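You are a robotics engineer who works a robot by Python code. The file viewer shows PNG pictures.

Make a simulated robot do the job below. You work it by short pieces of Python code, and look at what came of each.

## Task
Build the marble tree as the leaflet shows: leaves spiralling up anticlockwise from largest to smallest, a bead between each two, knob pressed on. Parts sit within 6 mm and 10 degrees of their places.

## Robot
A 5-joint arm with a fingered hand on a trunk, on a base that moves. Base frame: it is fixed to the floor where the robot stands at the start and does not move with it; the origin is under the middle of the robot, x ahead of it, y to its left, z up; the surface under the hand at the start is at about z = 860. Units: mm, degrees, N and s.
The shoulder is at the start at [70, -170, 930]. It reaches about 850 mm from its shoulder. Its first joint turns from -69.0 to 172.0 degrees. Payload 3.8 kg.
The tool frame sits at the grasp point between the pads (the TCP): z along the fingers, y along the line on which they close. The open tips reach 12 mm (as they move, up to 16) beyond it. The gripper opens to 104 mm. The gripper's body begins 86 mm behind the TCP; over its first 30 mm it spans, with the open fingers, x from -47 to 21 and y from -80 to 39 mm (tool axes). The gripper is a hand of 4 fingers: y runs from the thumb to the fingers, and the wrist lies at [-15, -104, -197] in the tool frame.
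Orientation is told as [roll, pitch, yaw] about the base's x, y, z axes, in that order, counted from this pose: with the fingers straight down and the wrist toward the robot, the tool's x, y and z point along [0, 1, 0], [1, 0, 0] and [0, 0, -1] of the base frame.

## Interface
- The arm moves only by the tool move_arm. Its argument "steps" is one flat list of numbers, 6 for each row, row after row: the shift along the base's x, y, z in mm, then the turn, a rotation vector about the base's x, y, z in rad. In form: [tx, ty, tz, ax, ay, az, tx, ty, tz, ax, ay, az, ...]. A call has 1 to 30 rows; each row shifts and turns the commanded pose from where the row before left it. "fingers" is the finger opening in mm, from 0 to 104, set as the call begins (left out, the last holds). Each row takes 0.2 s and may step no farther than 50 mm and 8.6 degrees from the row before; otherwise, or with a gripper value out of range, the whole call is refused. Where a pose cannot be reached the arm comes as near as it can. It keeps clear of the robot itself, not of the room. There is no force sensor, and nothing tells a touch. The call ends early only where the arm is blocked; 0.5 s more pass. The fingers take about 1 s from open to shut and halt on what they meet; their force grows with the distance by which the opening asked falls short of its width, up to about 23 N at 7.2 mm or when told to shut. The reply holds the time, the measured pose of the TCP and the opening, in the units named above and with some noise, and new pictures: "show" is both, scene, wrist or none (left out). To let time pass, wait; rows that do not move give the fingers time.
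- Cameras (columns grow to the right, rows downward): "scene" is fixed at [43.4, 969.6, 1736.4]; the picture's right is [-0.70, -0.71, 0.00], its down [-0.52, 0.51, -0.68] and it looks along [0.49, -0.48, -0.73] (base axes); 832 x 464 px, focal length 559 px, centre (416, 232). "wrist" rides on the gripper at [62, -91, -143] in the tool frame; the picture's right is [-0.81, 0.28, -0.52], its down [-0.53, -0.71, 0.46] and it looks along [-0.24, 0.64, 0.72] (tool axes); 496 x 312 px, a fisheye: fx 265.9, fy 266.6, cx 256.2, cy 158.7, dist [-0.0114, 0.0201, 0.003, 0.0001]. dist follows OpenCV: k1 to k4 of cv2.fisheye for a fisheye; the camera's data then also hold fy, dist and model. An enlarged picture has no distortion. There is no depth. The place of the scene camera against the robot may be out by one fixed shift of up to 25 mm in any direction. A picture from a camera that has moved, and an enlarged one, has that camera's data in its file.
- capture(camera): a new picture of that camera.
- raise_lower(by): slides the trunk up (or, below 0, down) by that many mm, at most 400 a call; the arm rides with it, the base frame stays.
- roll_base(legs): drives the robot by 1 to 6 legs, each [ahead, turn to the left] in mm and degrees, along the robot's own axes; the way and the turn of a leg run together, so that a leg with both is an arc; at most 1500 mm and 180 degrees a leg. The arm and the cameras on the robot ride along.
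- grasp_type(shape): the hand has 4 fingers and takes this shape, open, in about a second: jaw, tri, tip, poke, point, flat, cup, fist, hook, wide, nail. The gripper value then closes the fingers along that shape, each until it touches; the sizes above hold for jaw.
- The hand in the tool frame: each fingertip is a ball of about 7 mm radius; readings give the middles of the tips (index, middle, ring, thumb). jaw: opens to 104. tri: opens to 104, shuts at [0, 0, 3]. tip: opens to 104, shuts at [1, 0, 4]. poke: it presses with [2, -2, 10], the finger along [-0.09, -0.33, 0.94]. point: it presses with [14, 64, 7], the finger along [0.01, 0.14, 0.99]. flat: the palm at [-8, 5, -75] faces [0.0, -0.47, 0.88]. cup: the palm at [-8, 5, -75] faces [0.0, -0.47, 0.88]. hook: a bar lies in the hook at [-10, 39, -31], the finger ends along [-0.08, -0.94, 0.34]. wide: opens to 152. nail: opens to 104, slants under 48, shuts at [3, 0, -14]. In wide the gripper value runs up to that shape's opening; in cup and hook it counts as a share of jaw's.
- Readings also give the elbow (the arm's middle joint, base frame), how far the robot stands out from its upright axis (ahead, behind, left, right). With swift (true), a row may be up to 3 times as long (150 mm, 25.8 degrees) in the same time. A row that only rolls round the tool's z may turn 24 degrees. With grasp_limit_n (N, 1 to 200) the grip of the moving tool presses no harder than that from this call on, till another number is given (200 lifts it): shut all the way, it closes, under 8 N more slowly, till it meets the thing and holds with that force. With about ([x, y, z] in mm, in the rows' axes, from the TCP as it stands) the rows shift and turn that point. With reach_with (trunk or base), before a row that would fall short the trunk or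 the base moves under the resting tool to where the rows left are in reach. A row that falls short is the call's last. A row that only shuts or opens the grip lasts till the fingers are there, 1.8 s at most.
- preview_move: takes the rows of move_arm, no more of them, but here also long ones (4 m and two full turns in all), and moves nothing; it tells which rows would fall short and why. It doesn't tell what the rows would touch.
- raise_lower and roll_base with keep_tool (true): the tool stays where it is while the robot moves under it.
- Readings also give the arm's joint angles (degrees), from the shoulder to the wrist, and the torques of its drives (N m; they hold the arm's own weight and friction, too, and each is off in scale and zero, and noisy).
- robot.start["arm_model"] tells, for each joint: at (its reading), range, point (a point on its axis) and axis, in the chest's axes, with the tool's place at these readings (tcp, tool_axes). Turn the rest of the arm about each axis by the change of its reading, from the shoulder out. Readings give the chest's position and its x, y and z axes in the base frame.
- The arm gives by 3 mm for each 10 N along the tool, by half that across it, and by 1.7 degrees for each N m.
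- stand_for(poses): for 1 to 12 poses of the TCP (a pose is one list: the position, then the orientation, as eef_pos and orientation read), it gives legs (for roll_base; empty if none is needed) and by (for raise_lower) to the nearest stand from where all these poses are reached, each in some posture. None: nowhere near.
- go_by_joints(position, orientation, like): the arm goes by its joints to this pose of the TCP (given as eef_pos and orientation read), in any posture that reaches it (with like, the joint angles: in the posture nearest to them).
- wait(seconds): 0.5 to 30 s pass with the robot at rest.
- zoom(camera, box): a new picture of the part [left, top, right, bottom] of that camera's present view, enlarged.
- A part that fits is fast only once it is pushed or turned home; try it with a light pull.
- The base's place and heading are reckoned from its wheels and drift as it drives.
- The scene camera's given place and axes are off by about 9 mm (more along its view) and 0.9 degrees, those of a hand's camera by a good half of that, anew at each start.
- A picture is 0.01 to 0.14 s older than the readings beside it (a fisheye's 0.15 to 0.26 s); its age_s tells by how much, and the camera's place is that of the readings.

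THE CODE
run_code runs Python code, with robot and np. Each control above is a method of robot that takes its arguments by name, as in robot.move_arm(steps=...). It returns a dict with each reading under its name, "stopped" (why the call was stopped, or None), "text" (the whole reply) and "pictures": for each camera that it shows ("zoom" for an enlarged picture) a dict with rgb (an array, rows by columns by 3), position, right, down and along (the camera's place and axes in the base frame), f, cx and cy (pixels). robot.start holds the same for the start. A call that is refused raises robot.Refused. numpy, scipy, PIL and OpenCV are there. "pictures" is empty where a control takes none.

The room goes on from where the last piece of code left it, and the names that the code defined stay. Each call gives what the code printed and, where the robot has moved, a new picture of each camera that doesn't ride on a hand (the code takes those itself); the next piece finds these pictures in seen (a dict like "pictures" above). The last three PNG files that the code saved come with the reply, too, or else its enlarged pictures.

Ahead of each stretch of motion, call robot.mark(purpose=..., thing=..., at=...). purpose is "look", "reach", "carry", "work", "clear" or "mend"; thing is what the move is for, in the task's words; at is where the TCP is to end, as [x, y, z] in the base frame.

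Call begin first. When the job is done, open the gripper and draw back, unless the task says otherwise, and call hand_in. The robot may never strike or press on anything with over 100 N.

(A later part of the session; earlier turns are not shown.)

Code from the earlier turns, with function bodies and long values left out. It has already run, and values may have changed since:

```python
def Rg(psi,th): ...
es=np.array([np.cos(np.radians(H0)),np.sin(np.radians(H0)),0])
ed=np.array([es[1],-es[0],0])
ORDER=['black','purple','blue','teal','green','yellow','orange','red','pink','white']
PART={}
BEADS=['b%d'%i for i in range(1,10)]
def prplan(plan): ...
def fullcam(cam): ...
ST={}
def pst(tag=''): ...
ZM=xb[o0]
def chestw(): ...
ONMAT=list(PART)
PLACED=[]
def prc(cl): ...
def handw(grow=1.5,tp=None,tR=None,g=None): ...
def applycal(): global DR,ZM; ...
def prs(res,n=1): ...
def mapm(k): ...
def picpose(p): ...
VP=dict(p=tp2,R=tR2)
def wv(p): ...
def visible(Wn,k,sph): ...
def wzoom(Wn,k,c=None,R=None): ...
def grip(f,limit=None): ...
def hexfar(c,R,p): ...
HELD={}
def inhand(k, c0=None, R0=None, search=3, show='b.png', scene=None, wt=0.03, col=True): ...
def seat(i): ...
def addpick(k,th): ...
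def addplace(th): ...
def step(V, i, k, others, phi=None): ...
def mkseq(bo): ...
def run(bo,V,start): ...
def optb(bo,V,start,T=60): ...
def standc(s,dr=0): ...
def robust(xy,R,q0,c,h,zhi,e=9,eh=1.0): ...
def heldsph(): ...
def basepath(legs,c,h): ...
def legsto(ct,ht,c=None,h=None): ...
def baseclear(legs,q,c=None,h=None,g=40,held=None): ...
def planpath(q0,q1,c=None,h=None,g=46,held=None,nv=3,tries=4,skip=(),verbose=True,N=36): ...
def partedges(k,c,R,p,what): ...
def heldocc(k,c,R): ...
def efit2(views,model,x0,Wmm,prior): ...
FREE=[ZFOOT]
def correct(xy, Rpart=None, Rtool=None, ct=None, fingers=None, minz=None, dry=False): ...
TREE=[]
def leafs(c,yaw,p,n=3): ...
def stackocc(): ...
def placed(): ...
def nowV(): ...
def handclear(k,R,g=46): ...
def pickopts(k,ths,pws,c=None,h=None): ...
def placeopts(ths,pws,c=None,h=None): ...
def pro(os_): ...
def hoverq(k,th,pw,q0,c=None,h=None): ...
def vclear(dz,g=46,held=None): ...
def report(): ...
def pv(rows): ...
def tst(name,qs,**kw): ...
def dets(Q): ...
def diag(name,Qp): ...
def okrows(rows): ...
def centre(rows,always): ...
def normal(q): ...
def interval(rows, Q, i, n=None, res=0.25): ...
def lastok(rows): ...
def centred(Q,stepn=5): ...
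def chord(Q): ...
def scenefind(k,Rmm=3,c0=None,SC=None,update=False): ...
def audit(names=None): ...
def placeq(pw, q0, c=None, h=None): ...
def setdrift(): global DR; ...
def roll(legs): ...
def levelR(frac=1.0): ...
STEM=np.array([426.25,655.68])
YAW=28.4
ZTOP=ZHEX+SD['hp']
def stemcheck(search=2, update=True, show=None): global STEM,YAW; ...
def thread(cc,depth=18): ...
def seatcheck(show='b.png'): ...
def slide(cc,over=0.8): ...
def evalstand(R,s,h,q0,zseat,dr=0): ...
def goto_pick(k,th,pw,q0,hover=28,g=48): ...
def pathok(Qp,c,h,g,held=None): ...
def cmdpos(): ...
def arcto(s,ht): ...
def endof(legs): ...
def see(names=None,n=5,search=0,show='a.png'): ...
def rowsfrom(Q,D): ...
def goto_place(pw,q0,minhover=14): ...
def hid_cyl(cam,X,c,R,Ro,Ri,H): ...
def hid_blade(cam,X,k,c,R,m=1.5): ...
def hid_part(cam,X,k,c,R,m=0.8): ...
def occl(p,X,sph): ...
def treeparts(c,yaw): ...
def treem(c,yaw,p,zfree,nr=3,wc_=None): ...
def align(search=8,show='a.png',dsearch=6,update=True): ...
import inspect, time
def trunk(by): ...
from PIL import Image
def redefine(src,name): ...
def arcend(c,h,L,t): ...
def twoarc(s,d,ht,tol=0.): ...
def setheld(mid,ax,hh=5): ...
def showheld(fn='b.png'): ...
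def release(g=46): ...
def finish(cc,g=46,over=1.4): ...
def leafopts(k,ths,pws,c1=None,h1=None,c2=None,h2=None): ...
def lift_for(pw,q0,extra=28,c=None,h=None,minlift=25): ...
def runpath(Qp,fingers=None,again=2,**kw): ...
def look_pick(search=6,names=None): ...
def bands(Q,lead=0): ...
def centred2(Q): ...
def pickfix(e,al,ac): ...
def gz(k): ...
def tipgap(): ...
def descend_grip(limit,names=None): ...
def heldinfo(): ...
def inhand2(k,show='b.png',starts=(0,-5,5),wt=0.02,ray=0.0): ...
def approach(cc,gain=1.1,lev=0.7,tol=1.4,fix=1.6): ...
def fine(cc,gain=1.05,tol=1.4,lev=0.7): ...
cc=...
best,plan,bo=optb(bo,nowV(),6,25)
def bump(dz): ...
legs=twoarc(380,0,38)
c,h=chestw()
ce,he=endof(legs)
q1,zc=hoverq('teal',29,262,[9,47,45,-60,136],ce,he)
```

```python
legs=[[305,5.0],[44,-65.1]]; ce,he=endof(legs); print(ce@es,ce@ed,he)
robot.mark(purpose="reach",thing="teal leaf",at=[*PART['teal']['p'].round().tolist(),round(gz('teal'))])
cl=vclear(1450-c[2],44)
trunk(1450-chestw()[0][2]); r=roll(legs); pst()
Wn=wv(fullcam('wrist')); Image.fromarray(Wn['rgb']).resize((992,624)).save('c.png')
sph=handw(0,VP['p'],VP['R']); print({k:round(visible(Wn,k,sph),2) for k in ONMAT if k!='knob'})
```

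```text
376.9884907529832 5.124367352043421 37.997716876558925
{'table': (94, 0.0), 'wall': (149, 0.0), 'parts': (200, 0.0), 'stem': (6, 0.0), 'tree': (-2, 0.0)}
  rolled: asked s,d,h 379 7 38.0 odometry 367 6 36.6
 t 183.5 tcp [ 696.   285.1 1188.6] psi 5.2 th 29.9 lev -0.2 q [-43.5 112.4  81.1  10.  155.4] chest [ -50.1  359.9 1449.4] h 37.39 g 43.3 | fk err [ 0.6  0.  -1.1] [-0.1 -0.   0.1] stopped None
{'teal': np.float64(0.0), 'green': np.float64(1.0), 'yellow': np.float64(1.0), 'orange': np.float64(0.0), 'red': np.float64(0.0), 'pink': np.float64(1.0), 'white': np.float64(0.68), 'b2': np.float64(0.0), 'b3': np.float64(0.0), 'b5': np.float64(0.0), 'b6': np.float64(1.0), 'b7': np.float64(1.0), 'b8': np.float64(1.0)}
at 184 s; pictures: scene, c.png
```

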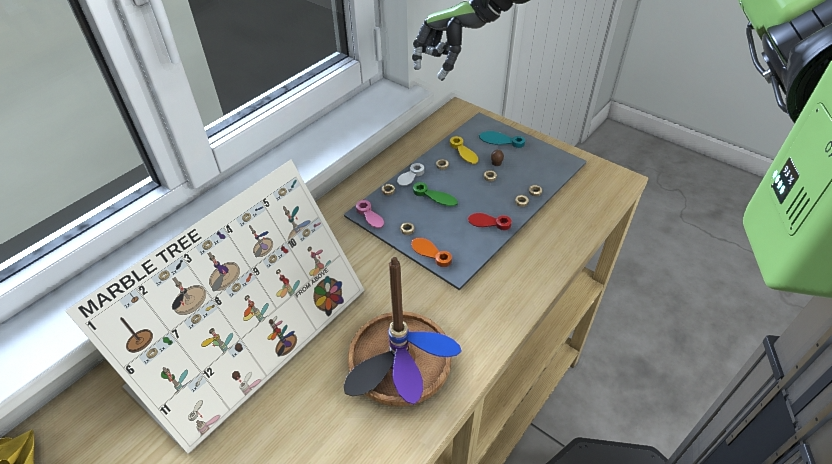

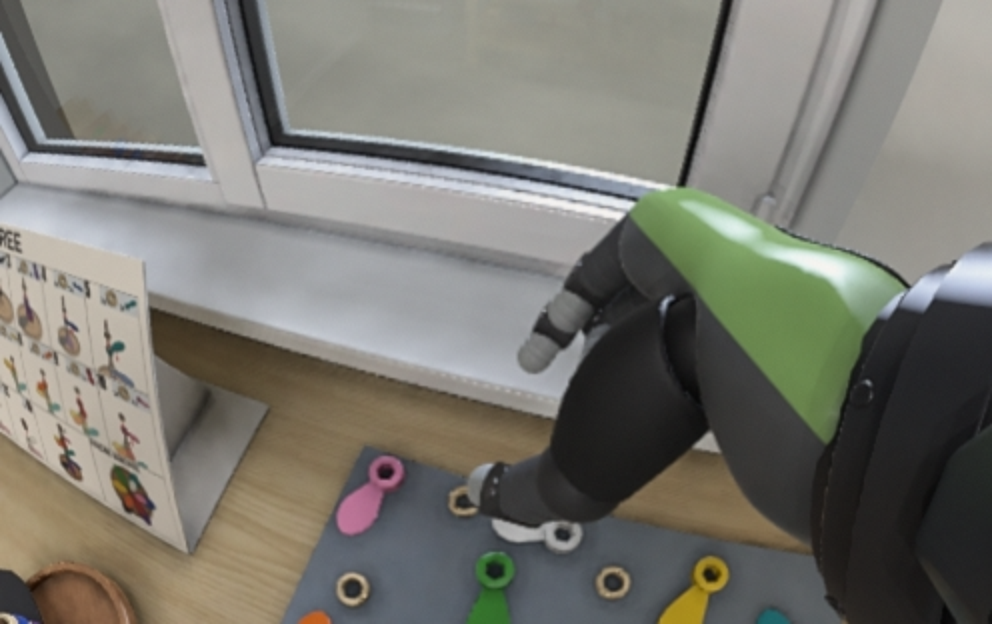

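```python
info=see(['green','yellow','pink','b6','b8'],search=18); info=see(['green','yellow','pink','b6','b8'],search=0); setdrift()
c,h=chestw(); q1,zc=hoverq('teal',29,262,[9,47,45,-60,136]); print(q1,zc,c)
hov=c[2]-zc
if 20<hov<80:
    ok=goto_pick('teal',29,262,q1,hover=hov,g=48)
    if ok: pst(); e,al,ac=look_pick()
```

```text
see shift [ 0.89 15.59  0.71] [ 0.21 -0.07  0.86] ['green:98/109', 'yellow:115/134', 'pink:126/154', 'b6:121/127', 'b8:128/131'] sd [0.49 0.27 0.1 ] spread 3.5
  see shift [1.76 0.47 0.27] [0.12 0.25 0.83] ['green:86/108', 'yellow:117/137', 'pink:136/153', 'b6:122/124', 'b8:127/132'] sd [0.51 0.27 0.1 ] 
  drift [ 8.91 10.61  0.16] base s,d,h 373 10 37.5 residual [0.1 0.2 0.7]
[  7.36555567  46.05697146  47.62446294 -61.90406924 136.29327888] 1399.0691242266673 [ -42.21439152  370.36984777 1449.4       ]
  hover q [  7.4  46.1  47.6 -61.9 136.3] trunk by 0
{'table': (312, 0.0), 'wall': (131, 0.0), 'parts': (298, 0.0), 'stem': (423, 0.0), 'tree': (452, 0.0)}
  path 16 rows, 397 mm (straight 390), worst penalty 0.0 {'table': (54, 1.0), 'wall': (131, 0.0), 'parts': (41, 1.0), 'stem': (422, 0.0), 'tree': (451, 0.0)}
  moved 16 rows [ 0.8 -0.1 -0.2] margin ['mean -0.3 slope 0.4 sd 0.4'] q err [ 0.2 -0.1 -0.4  0.2 -0.2]
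 t 187.6 tcp [653.4  -6.  930.8] psi -98.1 th 28.9 lev -0.0 q [  7.6  46.   47.2 -61.7 136.1] chest [ -50.2  359.6 1449.4] h 37.44 g 47.2 | fk err [-1.2 -0.6 -0.4] [-0. -0.  0.] stopped None
  see shift [-0.54  1.2  -1.02] [-0.   -0.01  0.18] ['teal:63/63'] sd [0.29 0.6  0.98] spread 0.0
  drift [ 8.7  10.98  0.18] base s,d,h 373 9 37.6 residual [-0.3  0.6 -1. ]
  target vs map [ 0.  -0.   0.1] on mat [ 0.  -0.1] yaw -0.0 {'n': 63, 'inl': 1.0, 'med': 0.031}
  pinch - part [-1.03  1.03 48.11] along closing line -0.9 across -1.2 level 0.0
at 188 s; pictures: scene, a.png, b.png
```

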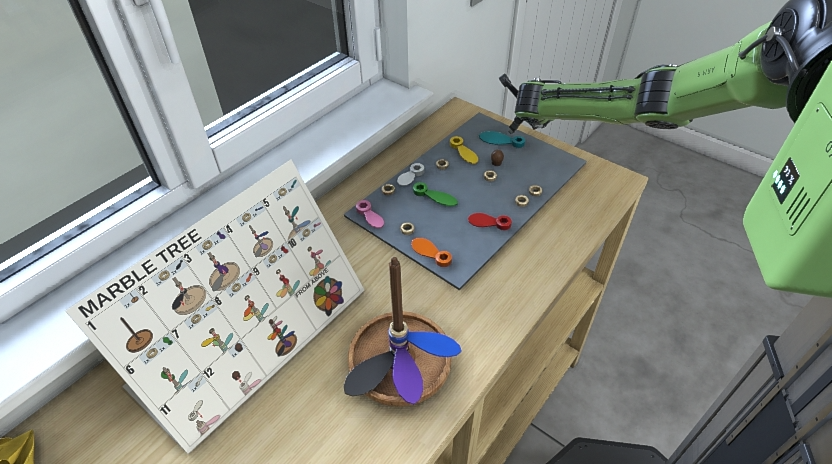

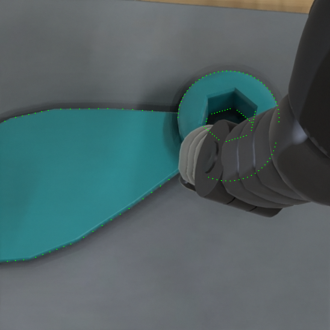

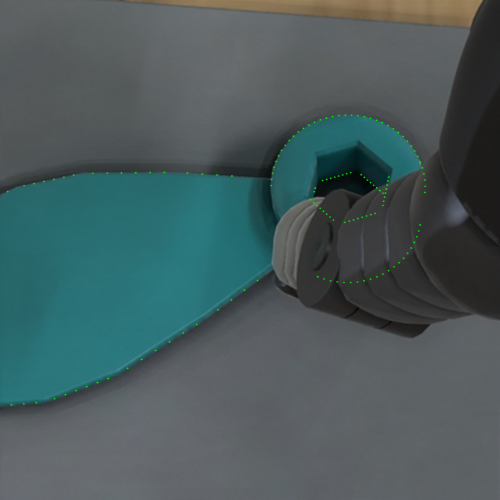

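```python
def gz(k): return ZM+(11.0 if k in ORDER else 9.4 if k in BEADS else 24)
ok=descend_grip(16); print(ok)
```

```text
pinch - part [-1.03  1.03 47.71] along closing line -0.9 across -1.2 level 0.0
  see shift [ 0.78 -1.5   1.78] [ 0.02 -0.1   0.24] ['teal:91/94'] sd [0.11 0.51 0.82] spread 0.0
  pinch - part [-0.25 -0.46  1.08] along closing line 0.5 across -0.2 level -0.3
  width 26.8 tips gap 28.2 [[0.6, 20.2, 4.2], [-0.5, -22.0, 3.3]]
  in hand teal middle [ 0.84 -0.47  7.27] axis [ 0.529  0.033 -0.848] change [-0.13  1.01  1.52  0.75  0.63 -0.8 ] world c [667.1   6.7 870.4] tilt [ 2.6 -2.6] yaw 25.1 {'n': 138, 'inl': 0.96, 'med': 0.066}
  tip heights over the underside (index, thumb) [10.2  8.9] across [-1.8 -3.2]
True
at 191 s; pictures: scene, b.png
```

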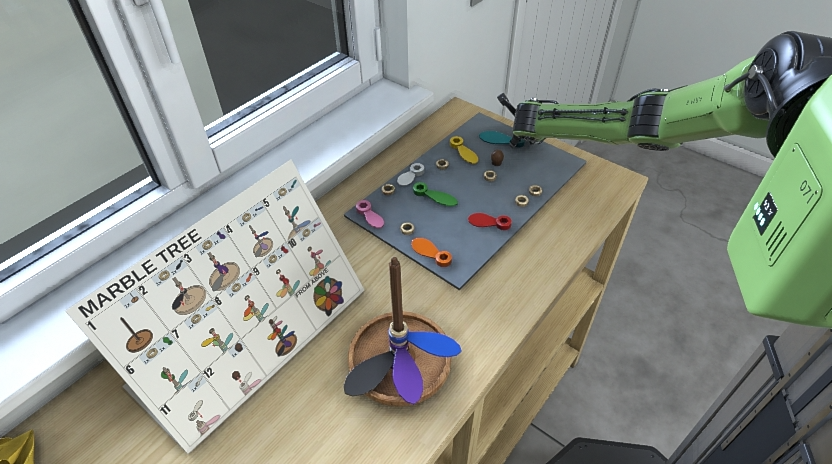

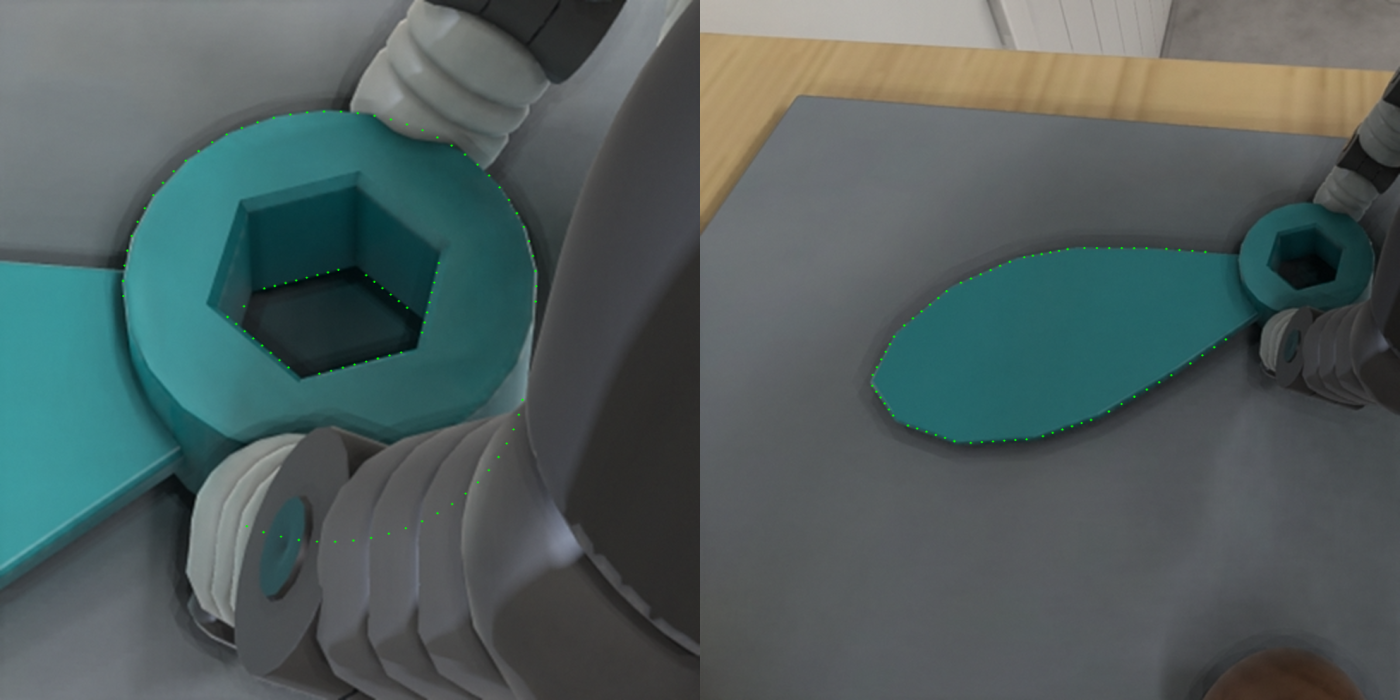

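```python
ONMAT.remove('teal')
c,h=chestw(); print(c,h)
for ht in (73,75,76,77,79):
    q2,zc,Rt=placeq(None,[-56,126,73,78,83],c,ht)
    if q2 is None: print(ht,None); continue
    print(ht,q2.round(),round(zc),robust((np.r_[STEM,ZTOP]-Rt@HELD['c'])[:2],Rt,q2,c,ht,ZTOP+20,e=5,eh=1.2))
for z in (1450,1480):
    print(z); prc(baseclear([[0,76-h]],ST['q'],np.r_[c[:2],z],h,g=32,held=heldsph()))
q2,zc,Rt=placeq(None,[-56,126,73,78,83],c,76)
prc(baseclear([[0,76-h]],q2,np.r_[c[:2],zc+45],h,g=32,held=heldsph()))
Qp=planpath(ST['q'],q2,np.r_[c[:2],zc+45],h,g=32,held=heldsph())
```

```text
[ -43.75056307  369.8136205  1403.        ] 37.621612253798205
73 None
75 [-47. 129.  72.  87.  89.] 1338 (-99, None)
76 [-50. 127.  72.  85.  87.] 1366 (np.float64(11.6), (1302, 1408))
77 [-53. 126.  72.  83.  85.] 1386 (np.float64(9.9), (1350, 1423))
79 [-56. 123.  71.  81.  83.] 1417 (np.float64(7.2), (1396, 1447))
1450
{'table': (29, 0.0), 'wall': (-9, 1.0), 'parts': (15, 0.42), 'stem': (124, 1.0), 'tree': (162, 1.0), 'base': (65, 0.0)}
1480
{'table': (59, 0.0), 'wall': (-13, 0.81), 'parts': (38, 0.15), 'stem': (124, 1.0), 'tree': (180, 1.0), 'base': (65, 0.0)}
{'table': (307, 0.0), 'wall': (157, 0.5), 'parts': (294, 0.04), 'stem': (34, 1.0), 'tree': (207, 1.0), 'base': (65, 0.0)}
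  path 28 rows, 554 mm (straight 460), worst penalty 0.1 {'table': (-10, 0.0), 'wall': (76, 0.17), 'parts': (24, 0.1), 'stem': (311, 1.0), 'tree': (384, 1.0)}
at 191 s; pictures: none, as the robot has not moved
```

```python
HT=79
q2=lift_for(None,[-56,123,71,81,83],extra=42,c=c,h=HT)
inhand('teal',search=2,wt=0.05); heldinfo()
c,h=chestw(); q2,zc,Rt=placeq(None,q2,c,HT); print(q2,c[2]-zc)
g=32; Qp=planpath(ST['q'],q2,g=g,held=heldsph())
prc(baseclear([[0,HT-h]],q2,c,h,g=32,held=heldsph()))
if c[2]-zc>28 and pathok(Qp,c,h,g,heldsph()):
    ok=runpath(Qp); pst(); inhand('teal',search=2,wt=0.05); heldinfo()
```

```text
place q [-56.2 123.   71.   81.1  82.8] chest 1417 now 1403
  lifted 56, tips gap 28.5
  in hand teal middle [ 0.16 -0.27  7.67] axis [ 0.528  0.009 -0.849] change [ 0.06 -0.53 -0.69 -1.33  0.04  1.28] world c [666.7   6.4 925.7] tilt [ 2.7 -1.2] yaw 26.4 {'n': 135, 'inl': 0.99, 'med': 0.072}
  tip heights over the underside (index, thumb) [10.4 10.6] across [-1.5 -3. ]
[-57.27613634 123.01127933  71.68594052  78.60034225  83.31414511] 25.809155794865546
  path 28 rows, 422 mm (straight 400), worst penalty 0.0 {'table': (36, 0.0), 'wall': (101, 0.07), 'parts': (25, 0.21), 'stem': (333, 1.0), 'tree': (372, 0.61)}
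{'table': (288, 0.0), 'wall': (160, 0.54), 'parts': (275, 0.11), 'stem': (15, 1.0), 'tree': (188, 1.0), 'base': (64, 0.0)}
at 192 s; pictures: scene, b.png
```

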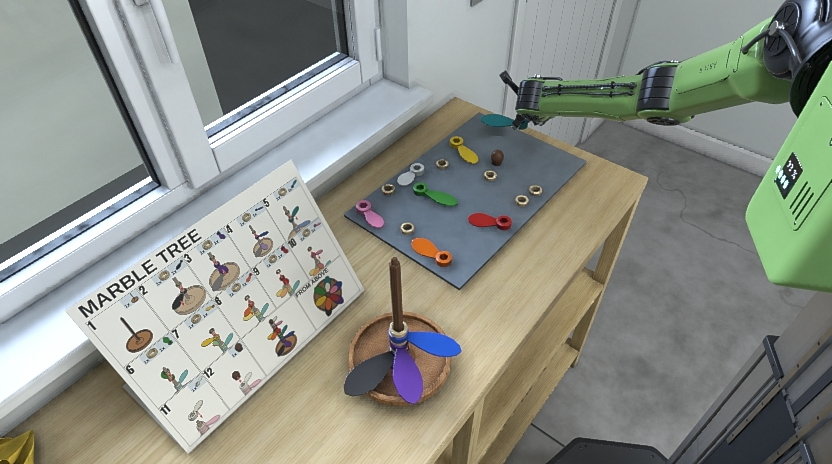

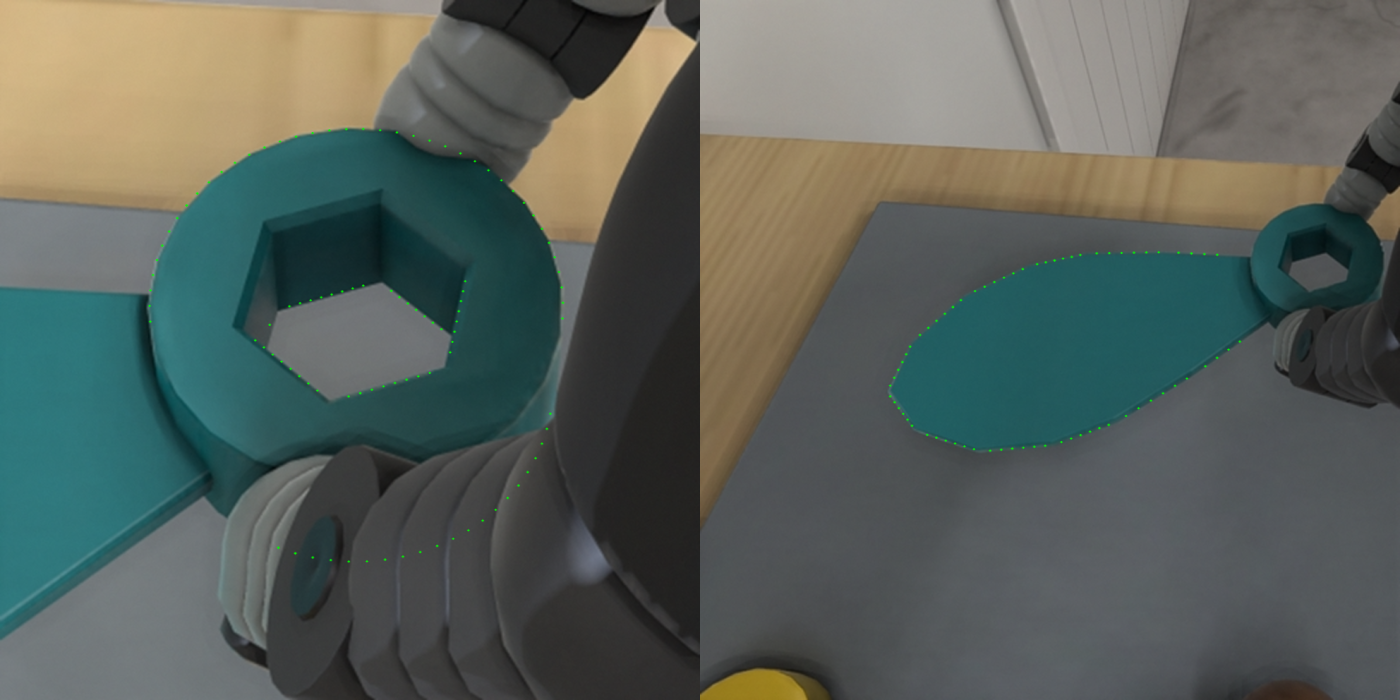

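```python
HT=78.3
c,h=chestw(); q2,zc,Rt=placeq(None,q2,c,HT); print(q2,c[2]-zc)
Qp=planpath(ST['q'],q2,g=g,held=heldsph())
cl=baseclear([[0,HT-h]],q2,c,h,g=32,held=heldsph()); prc(cl)
if c[2]-zc>28 and pathok(Qp,c,h,g,heldsph()) and runpath(Qp):
    pst(); inhand('teal',search=2,wt=0.05); heldinfo()
    print('underside over peg top',(VP['p']+VP['R']@HELD['c'])[2]-ZTOP)
    cl=baseclear([[0,HT-chestw()[1]]],ST['q'],g=32,held=heldsph()); prc(cl)
    if cl['stem'].min()>14:
        roll([[0,HT-chestw()[1]]]); pst(); cc,RR=align(search=16)
```

```text
[-56.27010186 123.94874747  72.01567848  79.14554945  84.03336952] 34.686535958726836
  path 28 rows, 431 mm (straight 409), worst penalty 0.0 {'table': (36, 0.0), 'wall': (101, 0.07), 'parts': (25, 0.21), 'stem': (328, 1.0), 'tree': (367, 0.6)}
{'table': (296, 0.0), 'wall': (160, 0.54), 'parts': (284, 0.11), 'stem': (24, 1.0), 'tree': (197, 1.0), 'base': (64, 0.0)}
  moved 28 rows [ 0.7 -0.5 -0.6] margin ['mean -0.0 slope 0.2 sd 0.5'] q err [-0.   0.1 -0.1 -0.1 -0.1]
 t 197.8 tcp [ 496.5  270.1 1197.9] psi 103.5 th 31.6 lev 0.5 q [-56.3 124.   71.9  79.   83.9] chest [ -51.2  359.6 1455.9] h 37.44 g 25.8 | fk err [1.  0.3 1.2] [ 0.1  0.  -0. ] stopped None
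  in hand teal middle [0.39 0.15 7.82] axis [ 0.532  0.009 -0.847] change [ 0.06  0.19  0.    0.05 -0.29 -0.1 ] world c [ 499.6  281.7 1183.8] tilt [-0.5 -0.1] yaw -132.4 {'n': 136, 'inl': 0.96, 'med': 0.097}
  tip heights over the underside (index, thumb) [10.4 10.5] across [-1.8 -3.3]
underside over peg top 35.24753262033573
{'table': (296, 0.0), 'wall': (160, 0.54), 'parts': (283, 0.11), 'stem': (24, 1.0), 'tree': (196, 1.0), 'base': (65, 0.0)}
  rolled: asked s,d,h 373 8 78.3 odometry 372 9 79.0
 t 200.2 tcp [ 418.8  653.2 1196.6] psi 144.8 th 31.8 lev 0.6 q [-56.2 123.9  72.   79.   84. ] chest [ -50.5  359.3 1455.9] h 78.82 g 25.8 | fk err [ 0.2 -0.  -0.4] [-0.1  0.1 -0. ] stopped None
  align: search [-5.1 -0.3 -0. ] (775/746) hand shift [-2.1 -0.7  2.9] [0.13 0.14 0.03] in-hand change [-0.1 -0.3 -0.3] [-0.   0.2  0. ] ['shub:42/49', 'whub:63/67', 'wstem:234/301', 'sblade:7/10', 'wblade:65/67']
  part - stem xy [-4.28  6.25] underside over peg top 38.4 tilt [-0.1 -0.4] yaw off 0.6 sd [0.13 0.13 0.2  0.25 0.45]
at 200 s; pictures: scene, b.png, a.png
```

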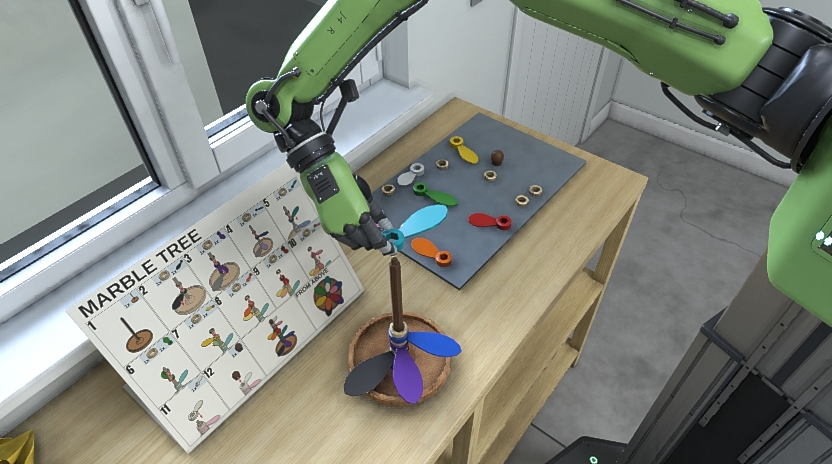

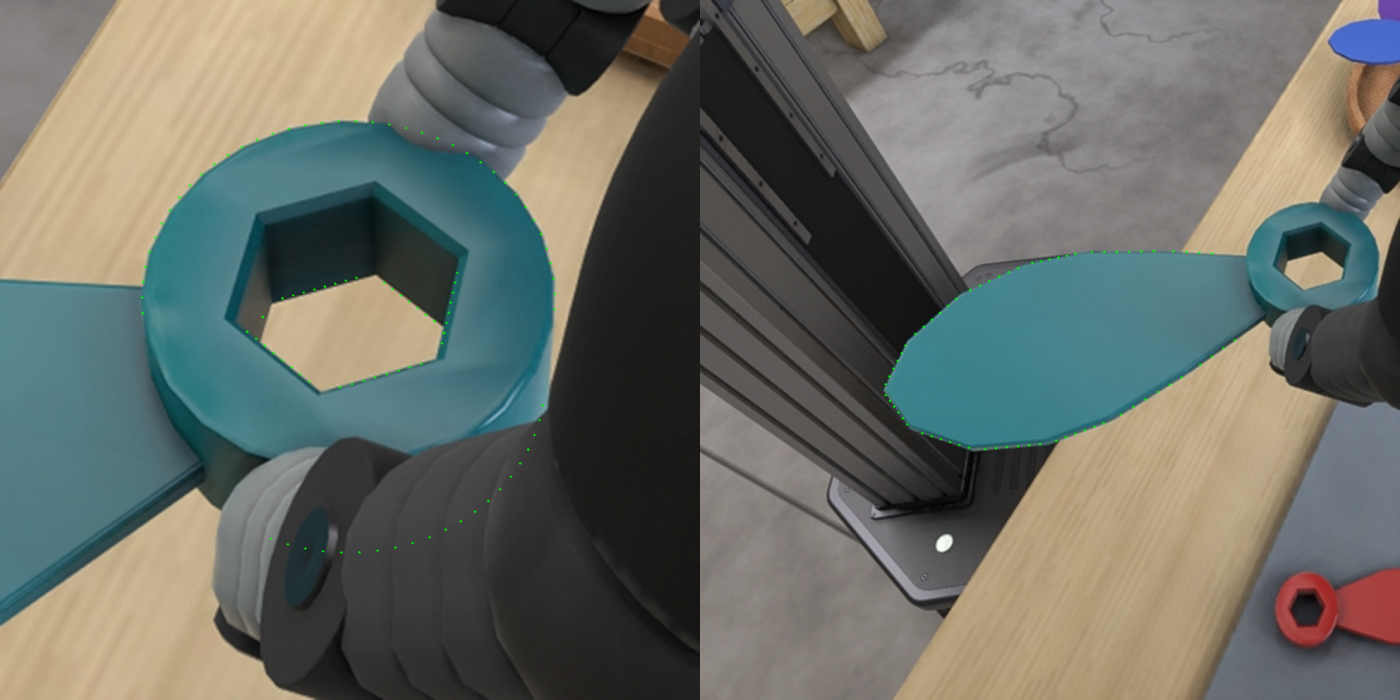

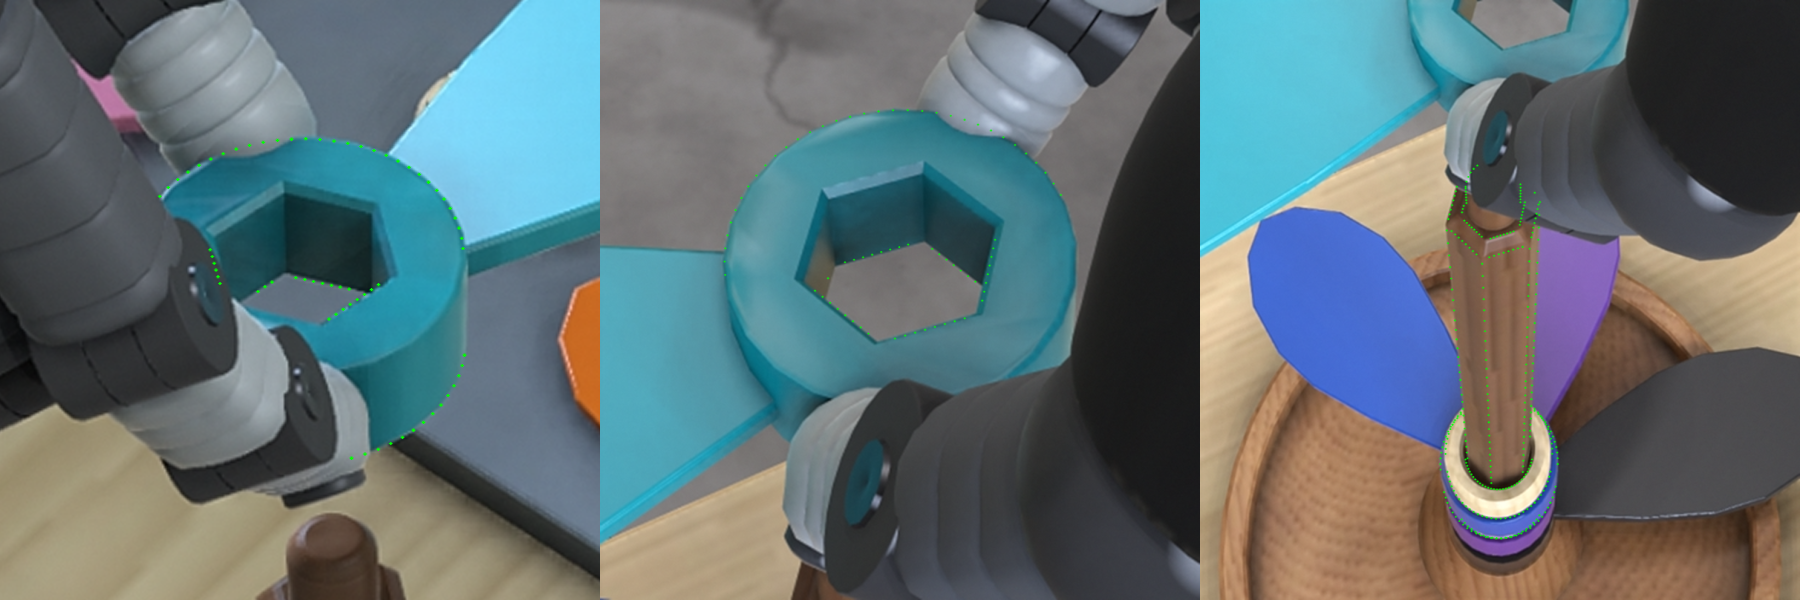

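```python
setdrift()
ok,cc=approach(cc,gain=1.0)
print(ok)
```

```text
drift [ 8.21 10.65  0.23] base s,d,h 372 8 79.1 residual [-0.3 -0.2  3.4]
  correct by [ 4.28 -6.25] [ 0. -0.  0.] dz -8.9 q [-57.6 123.3  71.3  78.9  82.7] margin 8.4
  moved 2 rows [0. 0. 0.] margin [] q err [ 0.1  0.   0.2 -0.1  0.1]
  align: search [-0.4 -0.2  0.3] (690/685) hand shift [ 0.  -0.4  0.4] [ 0.28  0.35 -0.01] in-hand change [0. 0. 0.] [ 0.2 -0.2  0. ] ['shub:49/53', 'whub:60/62', 'wstem:169/222', 'sblade:11/13', 'wblade:65/68']
  part - stem xy [ 0.02 -0.07] underside over peg top 2.4 tilt [-0.3 -0.6] yaw off 0.6 sd [0.08 0.13 0.12 0.24 0.43]
True
at 203 s; pictures: scene, a.png
```

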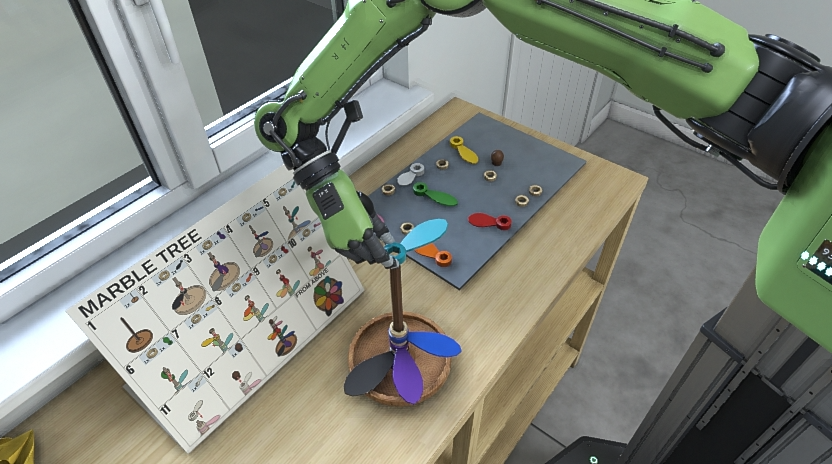

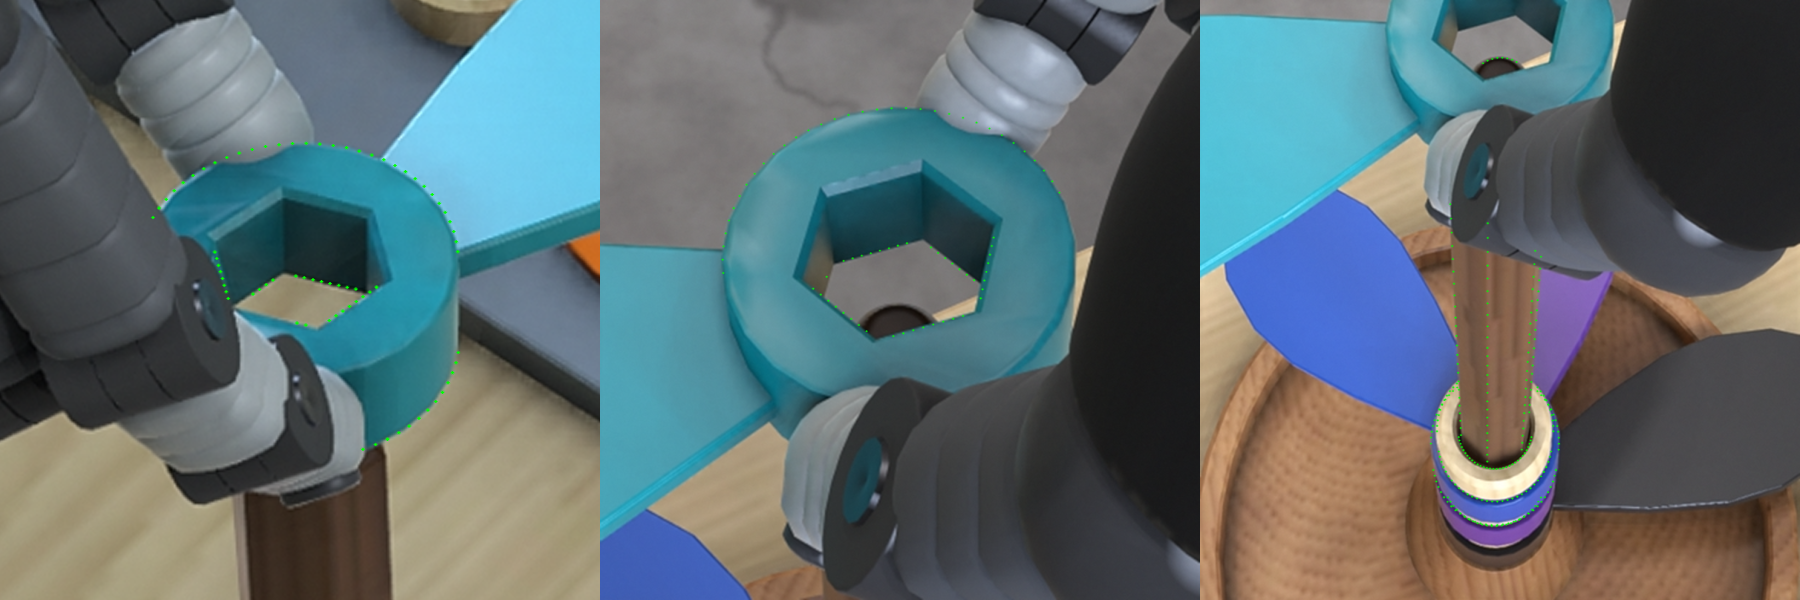

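```python
ok,cc=thread(cc)
if ok: ok=finish(cc,46)
audit()
```

```text
align: search [-1.9  0.8 -0.1] (689/670) hand shift [-1.7  0.7 -0.7] [-0.26 -0.25 -0.15] in-hand change [ 0.5 -0.7 -1.7] [ 0.6 -0.2 -1.3] ['shub:32/34', 'whub:37/42', 'wstem:152/219', 'sblade:66/67', 'wblade:68/68']
  part - stem xy [-0.63  0.54] underside over peg top -28.2 tilt [-0.5 -1.2] yaw off -0.7 sd [0.14 0.14 0.2  0.16 0.29]
  threaded slip 1.9 tilt 1.3 [10.96  4.57 -1.29  1.    0.17]
{'table': (105, 1.0), 'wall': (95, 1.0), 'parts': (231, 1.0), 'stem': (4, 0.0), 'tree': (0, 1.0)}
  slid [422.1 647.7 983.8] [ 9.84  3.87 -1.59  0.74  0.09] 24.3
  gap over seat 0.18 [-0.18 -0.23] ['s:46/49']
  gap over seat 1.10 [-0.02 -0.1 ] ['s:42/53']
  stem moved by [-0.04 -0.2  -0.15] ['s:120/125']
  stack top 989.3
  audit: green 0.1 (100%), yellow 0.2 (52%), orange 0.2 (81%), red 0.4 (85%), pink 0.2 (51%), white 0.5 (82%), b2 0.0 (84%), b3 0.1 (84%), b5 0.2 (75%), b6 0.2 (77%), b7 0.2 (86%), b8 0.1 (91%)
at 207 s; pictures: scene, a.png, b.png
```

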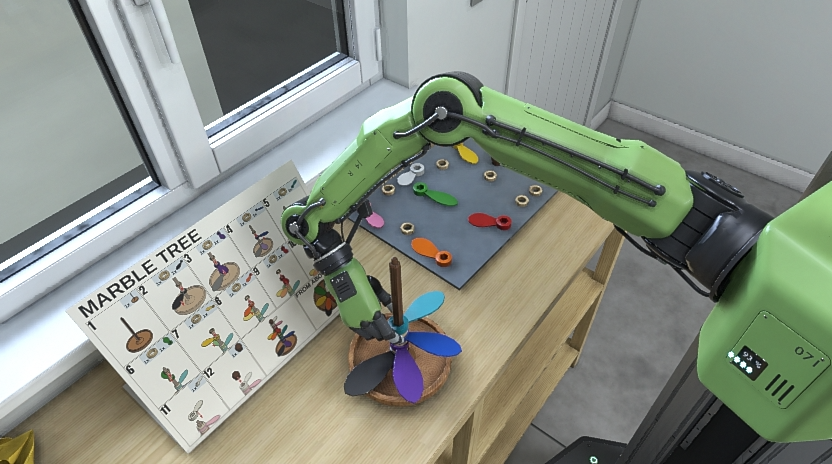

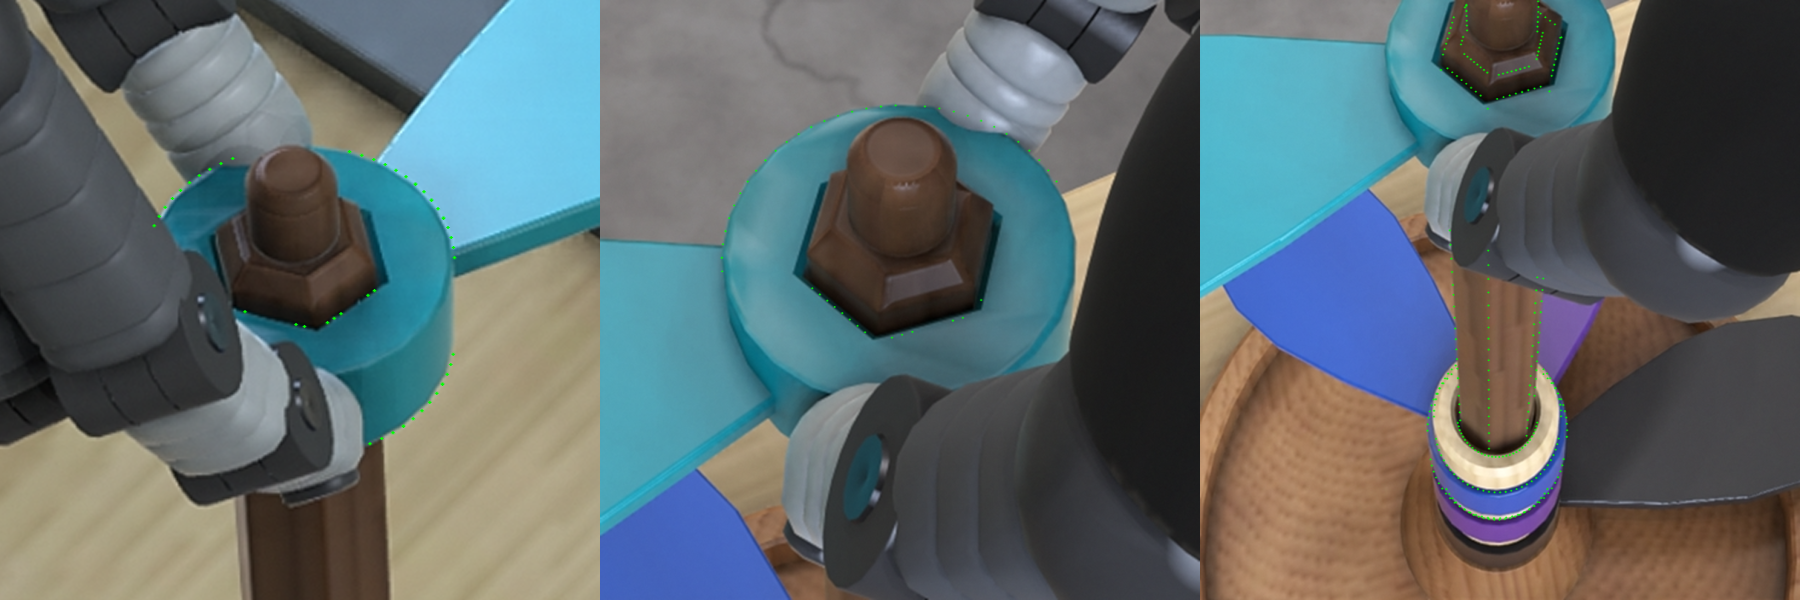

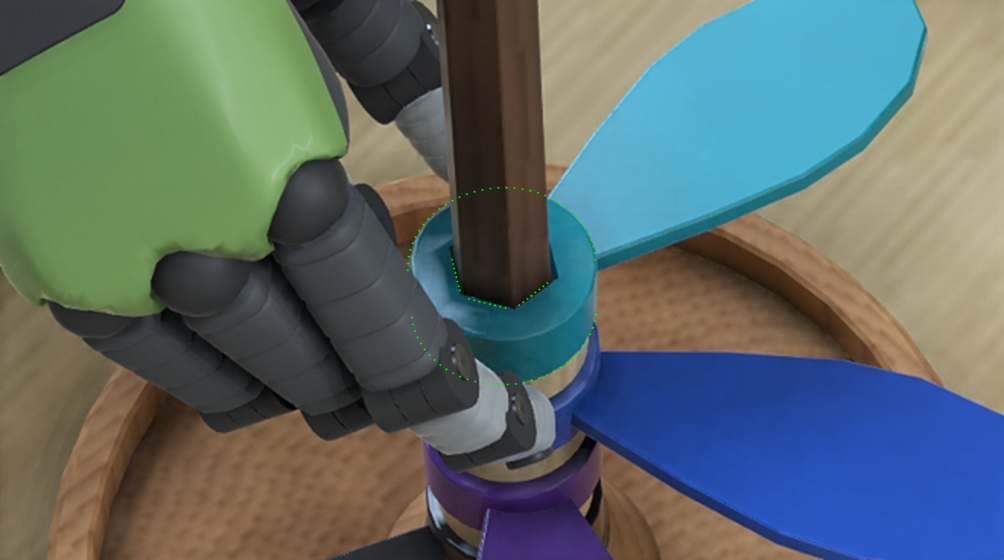

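```python
c,h=chestw()
def bestopts(os_,n=4,key=lambda o:o['c']-0.01*min(o['mar'],15)): return sorted(os_,key=key)[:n]
for ht in (55,58,61,64):
    print('== heading',ht)
    for k in ('b5','b6','b3','b8','b2','b7'):
        o=bestopts(pickopts(k,[26,30,35],range(0,360,6),c,ht),1); print(k,end=' '); pro(o) if o else print()
    print('place'); pro(bestopts(placeopts([26,30,35],range(0,360,6),c,ht),3))
```

```text
== heading 55
b5   th 35 psi 270 [-19.  46.  67. -68. 165.] z 1437 c 0.51 mar 7 hc 6
b6   th 35 psi 288 [ -3.  49.  51. -48. 142.] z 1401 c 0.65 mar 30 hc 10
b3   th 26 psi 36 [-50.  63.  54.  45.  93.] z 1393 c 0.61 mar 16 hc 12
b8   th 26 psi 12 [-47.  92.  89.  -8. 140.] z 1271 c 0.77 mar 19 hc 3
b2   th 26 psi 18 [-42.  53.  41.  43.  97.] z 1438 c 0.63 mar 24 hc 27
b7   th 35 psi 336 [ 105.   53.   53. -104.   34.] z 720 c 0.58 mar 11 hc 8
place
  th 26 psi 42 [-33. 139. 127. -19. 167.] z 1368 c 0.89 mar 5 
  th 30 psi 42 [-31. 135. 126. -16. 166.] z 1355 c 1.00 mar 6 
  th 26 psi 48 [-31. 137. 124. -11. 161.] z 1353 c 1.07 mar 10 
== heading 58
b5 
b6   th 35 psi 282 [ -2.  49.  45. -50. 147.] z 1411 c 0.66 mar 25 hc 11
b3   th 26 psi 36 [-50.  59.  49.  48.  92.] z 1403 c 0.61 mar 16 hc 12
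b8   th 35 psi 312 [-16.  52.  99. -72. 138.] z 1314 c 0.72 mar 34 hc 3
b2   th 26 psi 24 [-44.  53.  36.  51.  95.] z 1425 c 0.63 mar 22 hc 24
b7   th 35 psi 336 [ 105.   57.   55. -105.   33.] z 723 c 0.57 mar 10 hc 8
place
  th 26 psi 42 [-38. 131. 127. -24. 160.] z 1411 c 0.76 mar 12 
  th 30 psi 36 [-38. 128. 129. -28. 165.] z 1406 c 0.75 mar 7 
  th 30 psi 42 [-36. 126. 126. -21. 158.] z 1401 c 0.85 mar 14 
== heading 61
b5 
b6   th 35 psi 264 [  8.  48.  33. -61. 153.] z 1403 c 0.63 mar 19 hc 10
b3   th 26 psi 42 [-51.  59.  44.  55.  90.] z 1392 c 0.61 mar 15 hc 10
b8   th 26 psi 306 [ -9.  45.  86. -75. 132.] z 1375 c 0.64 mar 40 hc 6
b2   th 26 psi 24 [-42.  51.  29.  55.  94.] z 1429 c 0.63 mar 24 hc 24
b7   th 35 psi 330 [ 100.   61.   61. -107.   38.] z 734 c 0.56 mar 8 hc 8
place
  th 26 psi 42 [-41. 122. 126. -27. 154.] z 1443 c 0.71 mar 18 
  th 30 psi 36 [-41. 120. 128. -31. 158.] z 1437 c 0.72 mar 14 
  th 26 psi 36 [-43. 126. 129. -34. 161.] z 1446 c 0.70 mar 11 
== heading 64
b5 
b6   th 35 psi 264 [ 10.  48.  23. -54. 154.] z 1417 c 0.69 mar 18 hc 10
b3   th 26 psi 36 [-47.  53.  37.  55.  91.] z 1418 c 0.60 mar 19 hc 12
b8   th 30 psi 300 [-13.  47.  87. -78. 144.] z 1371 c 0.57 mar 28 hc 9
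b2   th 26 psi 24 [-40.  48.  20.  60.  94.] z 1429 c 0.69 mar 18 hc 24
b7   th 35 psi 330 [ 100.   65.   61. -107.   37.] z 736 c 0.58 mar 8 hc 8
place
  th 30 psi 36 [-42. 111. 127. -33. 151.] z 1466 c 0.73 mar 17 
  th 30 psi 30 [-44. 114. 130. -40. 158.] z 1463 c 0.76 mar 14 
  th 35 psi 30 [-40. 105. 130. -37. 153.] z 1457 c 0.79 mar 14
at 207 s; pictures: none, as the robot has not moved
```

```python
for ht in (53,56,58,61,66,72,79):
    print('== heading',ht); pro(bestopts(pickopts('b5',[22,26,30,35,40],range(0,360,4),c,ht),4))
print([(pw,round(handclear('b5',Rg(pw,26),44)),round(handclear('b5',Rg(pw,35),44))) for pw in range(0,360,15)])
for ht in (57,61):
    print('green',ht); _=leafopts('green',[26,30],range(260,320,10),c,ht)
```

```text
== heading 53
  th 35 psi 272 [-20.  47.  72. -69. 163.] z 1422 c 0.50 mar 9 hc 4
  th 35 psi 268 [-17.  46.  70. -72. 164.] z 1425 c 0.53 mar 8 hc 7
  th 35 psi 264 [-14.  45.  68. -74. 164.] z 1427 c 0.56 mar 8 hc 10
  th 35 psi 260 [-11.  44.  65. -76. 165.] z 1429 c 0.59 mar 7 hc 12
== heading 56
  th 35 psi 272 [-21.  46.  67. -65. 166.] z 1441 c 0.52 mar 6 hc 4
  th 35 psi 268 [-18.  45.  64. -67. 166.] z 1446 c 0.52 mar 6 hc 7
  th 22 psi 36 [-49.  75.  39.  56. 104.] z 1297 c 0.96 mar 17 hc 3
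  th 22 psi 40 [-50.  76.  37.  60. 102.] z 1281 c 1.01 mar 16 hc 5
== heading 58
  th 22 psi 36 [-49.  73.  35.  58. 103.] z 1301 c 0.98 mar 17 hc 3
  th 22 psi 40 [-50.  74.  34.  62. 102.] z 1285 c 1.04 mar 16 hc 5
  th 22 psi 44 [-51.  76.  32.  67. 100.] z 1268 c 1.12 mar 15 hc 5
  th 22 psi 48 [-51.  78.  30.  72.  99.] z 1250 c 1.22 mar 15 hc 5
== heading 61
  th 22 psi 36 [-48.  70.  30.  61. 102.] z 1305 c 1.04 mar 18 hc 3
  th 22 psi 40 [-49.  71.  28.  66. 101.] z 1288 c 1.11 mar 17 hc 5
  th 22 psi 44 [-50.  73.  26.  70. 100.] z 1270 c 1.20 mar 16 hc 5
  th 22 psi 48 [-51.  75.  24.  75.  99.] z 1250 c 1.35 mar 15 hc 5
== heading 66
  th 22 psi 36 [-47.  65.  19.  68. 102.] z 1303 c 1.18 mar 17 hc 3
  th 22 psi 40 [-48.  67.  17.  73. 101.] z 1283 c 1.29 mar 15 hc 5
  th 22 psi 44 [-49.  69.  15.  78.  99.] z 1262 c 1.49 mar 13 hc 5
== heading 72
== heading 79
[(0, -9, -9), (15, -8, -8), (30, -2, -6), (45, 2, -6), (60, 0, -6), (75, -5, -9), (90, -5, -8), (105, -3, -3), (120, 1, 3), (135, 9, 9), (150, 15, 15), (165, 20, 19), (180, 22, 22), (195, 26, 26), (210, 32, 32), (225, 30, 30), (240, 22, 22), (255, 14, 15), (270, 4, 6), (285, -4, -2), (300, -9, -10), (315, -9, -11), (330, -9, -10), (345, -9, -9)]
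green 57
  th 26 al -74 pick psi 270 [ 12.  44.  58. -85. 140.] z 1359 c 0.94 mar 29 hc 28 | place psi 43 [-36. 133. 127. -21. 161.] z 1397 c 0.81 mar 10
  th 26 al -84 pick psi 280 [  7.  44.  59. -76. 136.] z 1385 c 0.80 mar 35 hc 24 | place psi 53 [-33. 130. 122.  -9. 152.] z 1380 c 1.02 mar 16
  th 26 al -94 pick psi 290 [  3.  44.  58. -65. 132.] z 1406 c 0.72 mar 40 hc 18 | place psi 63 [-30. 130. 117.   5. 146.] z 1353 c 1.37 mar 16
  th 30 al -74 pick psi 270 [  8.  46.  65. -87. 144.] z 1341 c 0.94 mar 27 hc 28 | place psi 43 [-34. 128. 126. -18. 160.] z 1386 c 0.90 mar 12
  th 30 al -84 pick psi 280 [  3.  46.  65. -77. 141.] z 1367 c 0.78 mar 31 hc 24 | place psi 53 [-31. 127. 121.  -5. 152.] z 1370 c 1.13 mar 19
  th 30 al -94 pick psi 290 [ -1.  46.  65. -67. 137.] z 1388 c 0.68 mar 34 hc 18 | place psi 63 [-27. 128. 116.  10. 148.] z 1337 c 1.59 mar 19
green 61
  th 26 al -64 pick psi 260 [ 18.  44.  42. -83. 147.] z 1384 c 0.85 mar 24 hc 23 | place psi 33 [-45. 128. 130. -38. 165.] z 1449 c 0.72 mar 6
  th 26 al -74 pick psi 270 [ 12.  44.  45. -75. 143.] z 1408 c 0.76 mar 28 hc 28 | place psi 43 [-41. 122. 126. -26. 153.] z 1443 c 0.72 mar 18
  th 26 al -84 pick psi 280 [  7.  44.  47. -67. 139.] z 1425 c 0.72 mar 32 hc 24 | place psi 53 [-39. 120. 121. -14. 144.] z 1438 c 0.85 mar 22
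  th 26 al -94 pick psi 290 [  2.  44.  48. -58. 135.] z 1440 c 0.70 mar 36 hc 18 | place psi 63 [-38. 120. 117.  -1. 137.] z 1427 c 0.97 mar 27
  th 30 al -64 pick psi 260 [ 13.  45.  50. -86. 152.] z 1370 c 0.85 mar 20 hc 23 | place psi 33 [-41. 122. 130. -35. 162.] z 1438 c 0.73 mar 10
  th 30 al -74 pick psi 270 [  7.  45.  53. -77. 148.] z 1392 c 0.76 mar 23 hc 28 | place psi 43 [-39. 117. 125. -23. 150.] z 1437 c 0.81 mar 18
  th 30 al -84 pick psi 280 [  2.  45.  55. -69. 145.] z 1409 c 0.70 mar 27 hc 24 | place psi 53 [-38. 116. 120. -10. 143.] z 1432 c 0.92 mar 23
  th 30 al -94 pick psi 290 [ -3.  46.  57. -60. 141.] z 1421 c 0.65 mar 30 hc 18 | place psi 63 [-36. 117. 115.   3. 137.] z 1418 c 1.05 mar 29
  th 30 al -104 pick psi 300 [ -7.  47.  56. -50. 137.] z 1432 c 0.61 mar 34 hc 13 | place psi 73 [-34. 120. 110.  16. 134.] z 1391 c 1.27 mar 27
at 207 s; pictures: none, as the robot has not moved
```

```python
def quality(o): return o['c']+0.08*max(12-o['mar'],0)+0.08*max(8-o.get('hc',99),0)
def beadq(k,c,ht,ths=(28,32,36),pws=range(0,360,8)):
    best=(9,None,None)
    for th in ths:
        a=pickopts(k,[th],pws,c,ht)
        a=[o for o in a if o['z']>1150]
        if not a: continue
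        b=[o for o in placeopts([th],range(24,100,8),c,ht) if o['z']>1150]
        if not b: continue
        a=min(a,key=quality); b=min(b,key=quality); v=max(quality(a),quality(b))
        if v<best[0]: best=(v,a,b)
    return best
def leafq(k,c,ht,ths=(27,31,35),step=8,c2=None,h2=None):
    best=(9,None,None); turn=YAW+60*(1+ORDER.index(k))-PART[k]['beta']
    for a in pickopts(k,ths,[(PART[k]['beta']+s_*al)%360 for s_ in (1,-1) for al in range(54,130,step)],c,ht):
        for b in placeopts([a['th']],[(a['pw']+turn)%360],c if c2 is None else c2,ht if h2 is None else h2):
            v=max(quality(a),quality(b))
            if v<best[0] and b['z']>1150: best=(v,a,b)
    return best
t0=time.time()
for L in (-60,-30,0):
    for ht in (52,55,58):
        ce,he=arcend(c,h,L,ht-h)
        print(L,ht,'s,d',round(ce@es),round(ce@ed),'b5 %.2f'%beadq('b5',ce,ht,pws=range(220,276,8))[0],'green %.2f'%leafq('green',ce,ht)[0],'b6 %.2f'%beadq('b6',ce,ht,pws=range(250,310,8))[0],round(time.time()-t0))
```

```text
-60 52 s,d 323 -24 b5 9.00 green 9.00 b6 9.00 0
-60 55 s,d 322 -23 b5 9.00 green 9.00 b6 9.00 1
-60 58 s,d 321 -21 b5 9.00 green 9.00 b6 9.00 1
-30 52 s,d 348 -8 b5 9.00 green 9.00 b6 9.00 1
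-30 55 s,d 347 -7 b5 9.00 green 9.00 b6 9.00 2
-30 58 s,d 347 -7 b5 9.00 green 1.28 b6 1.26 2
0 52 s,d 373 8 b5 9.00 green 9.00 b6 9.00 2
0 55 s,d 373 8 b5 1.55 green 1.25 b6 1.23 3
0 58 s,d 373 8 b5 9.00 green 0.86 b6 0.86 3
at 207 s; pictures: none, as the robot has not moved
```

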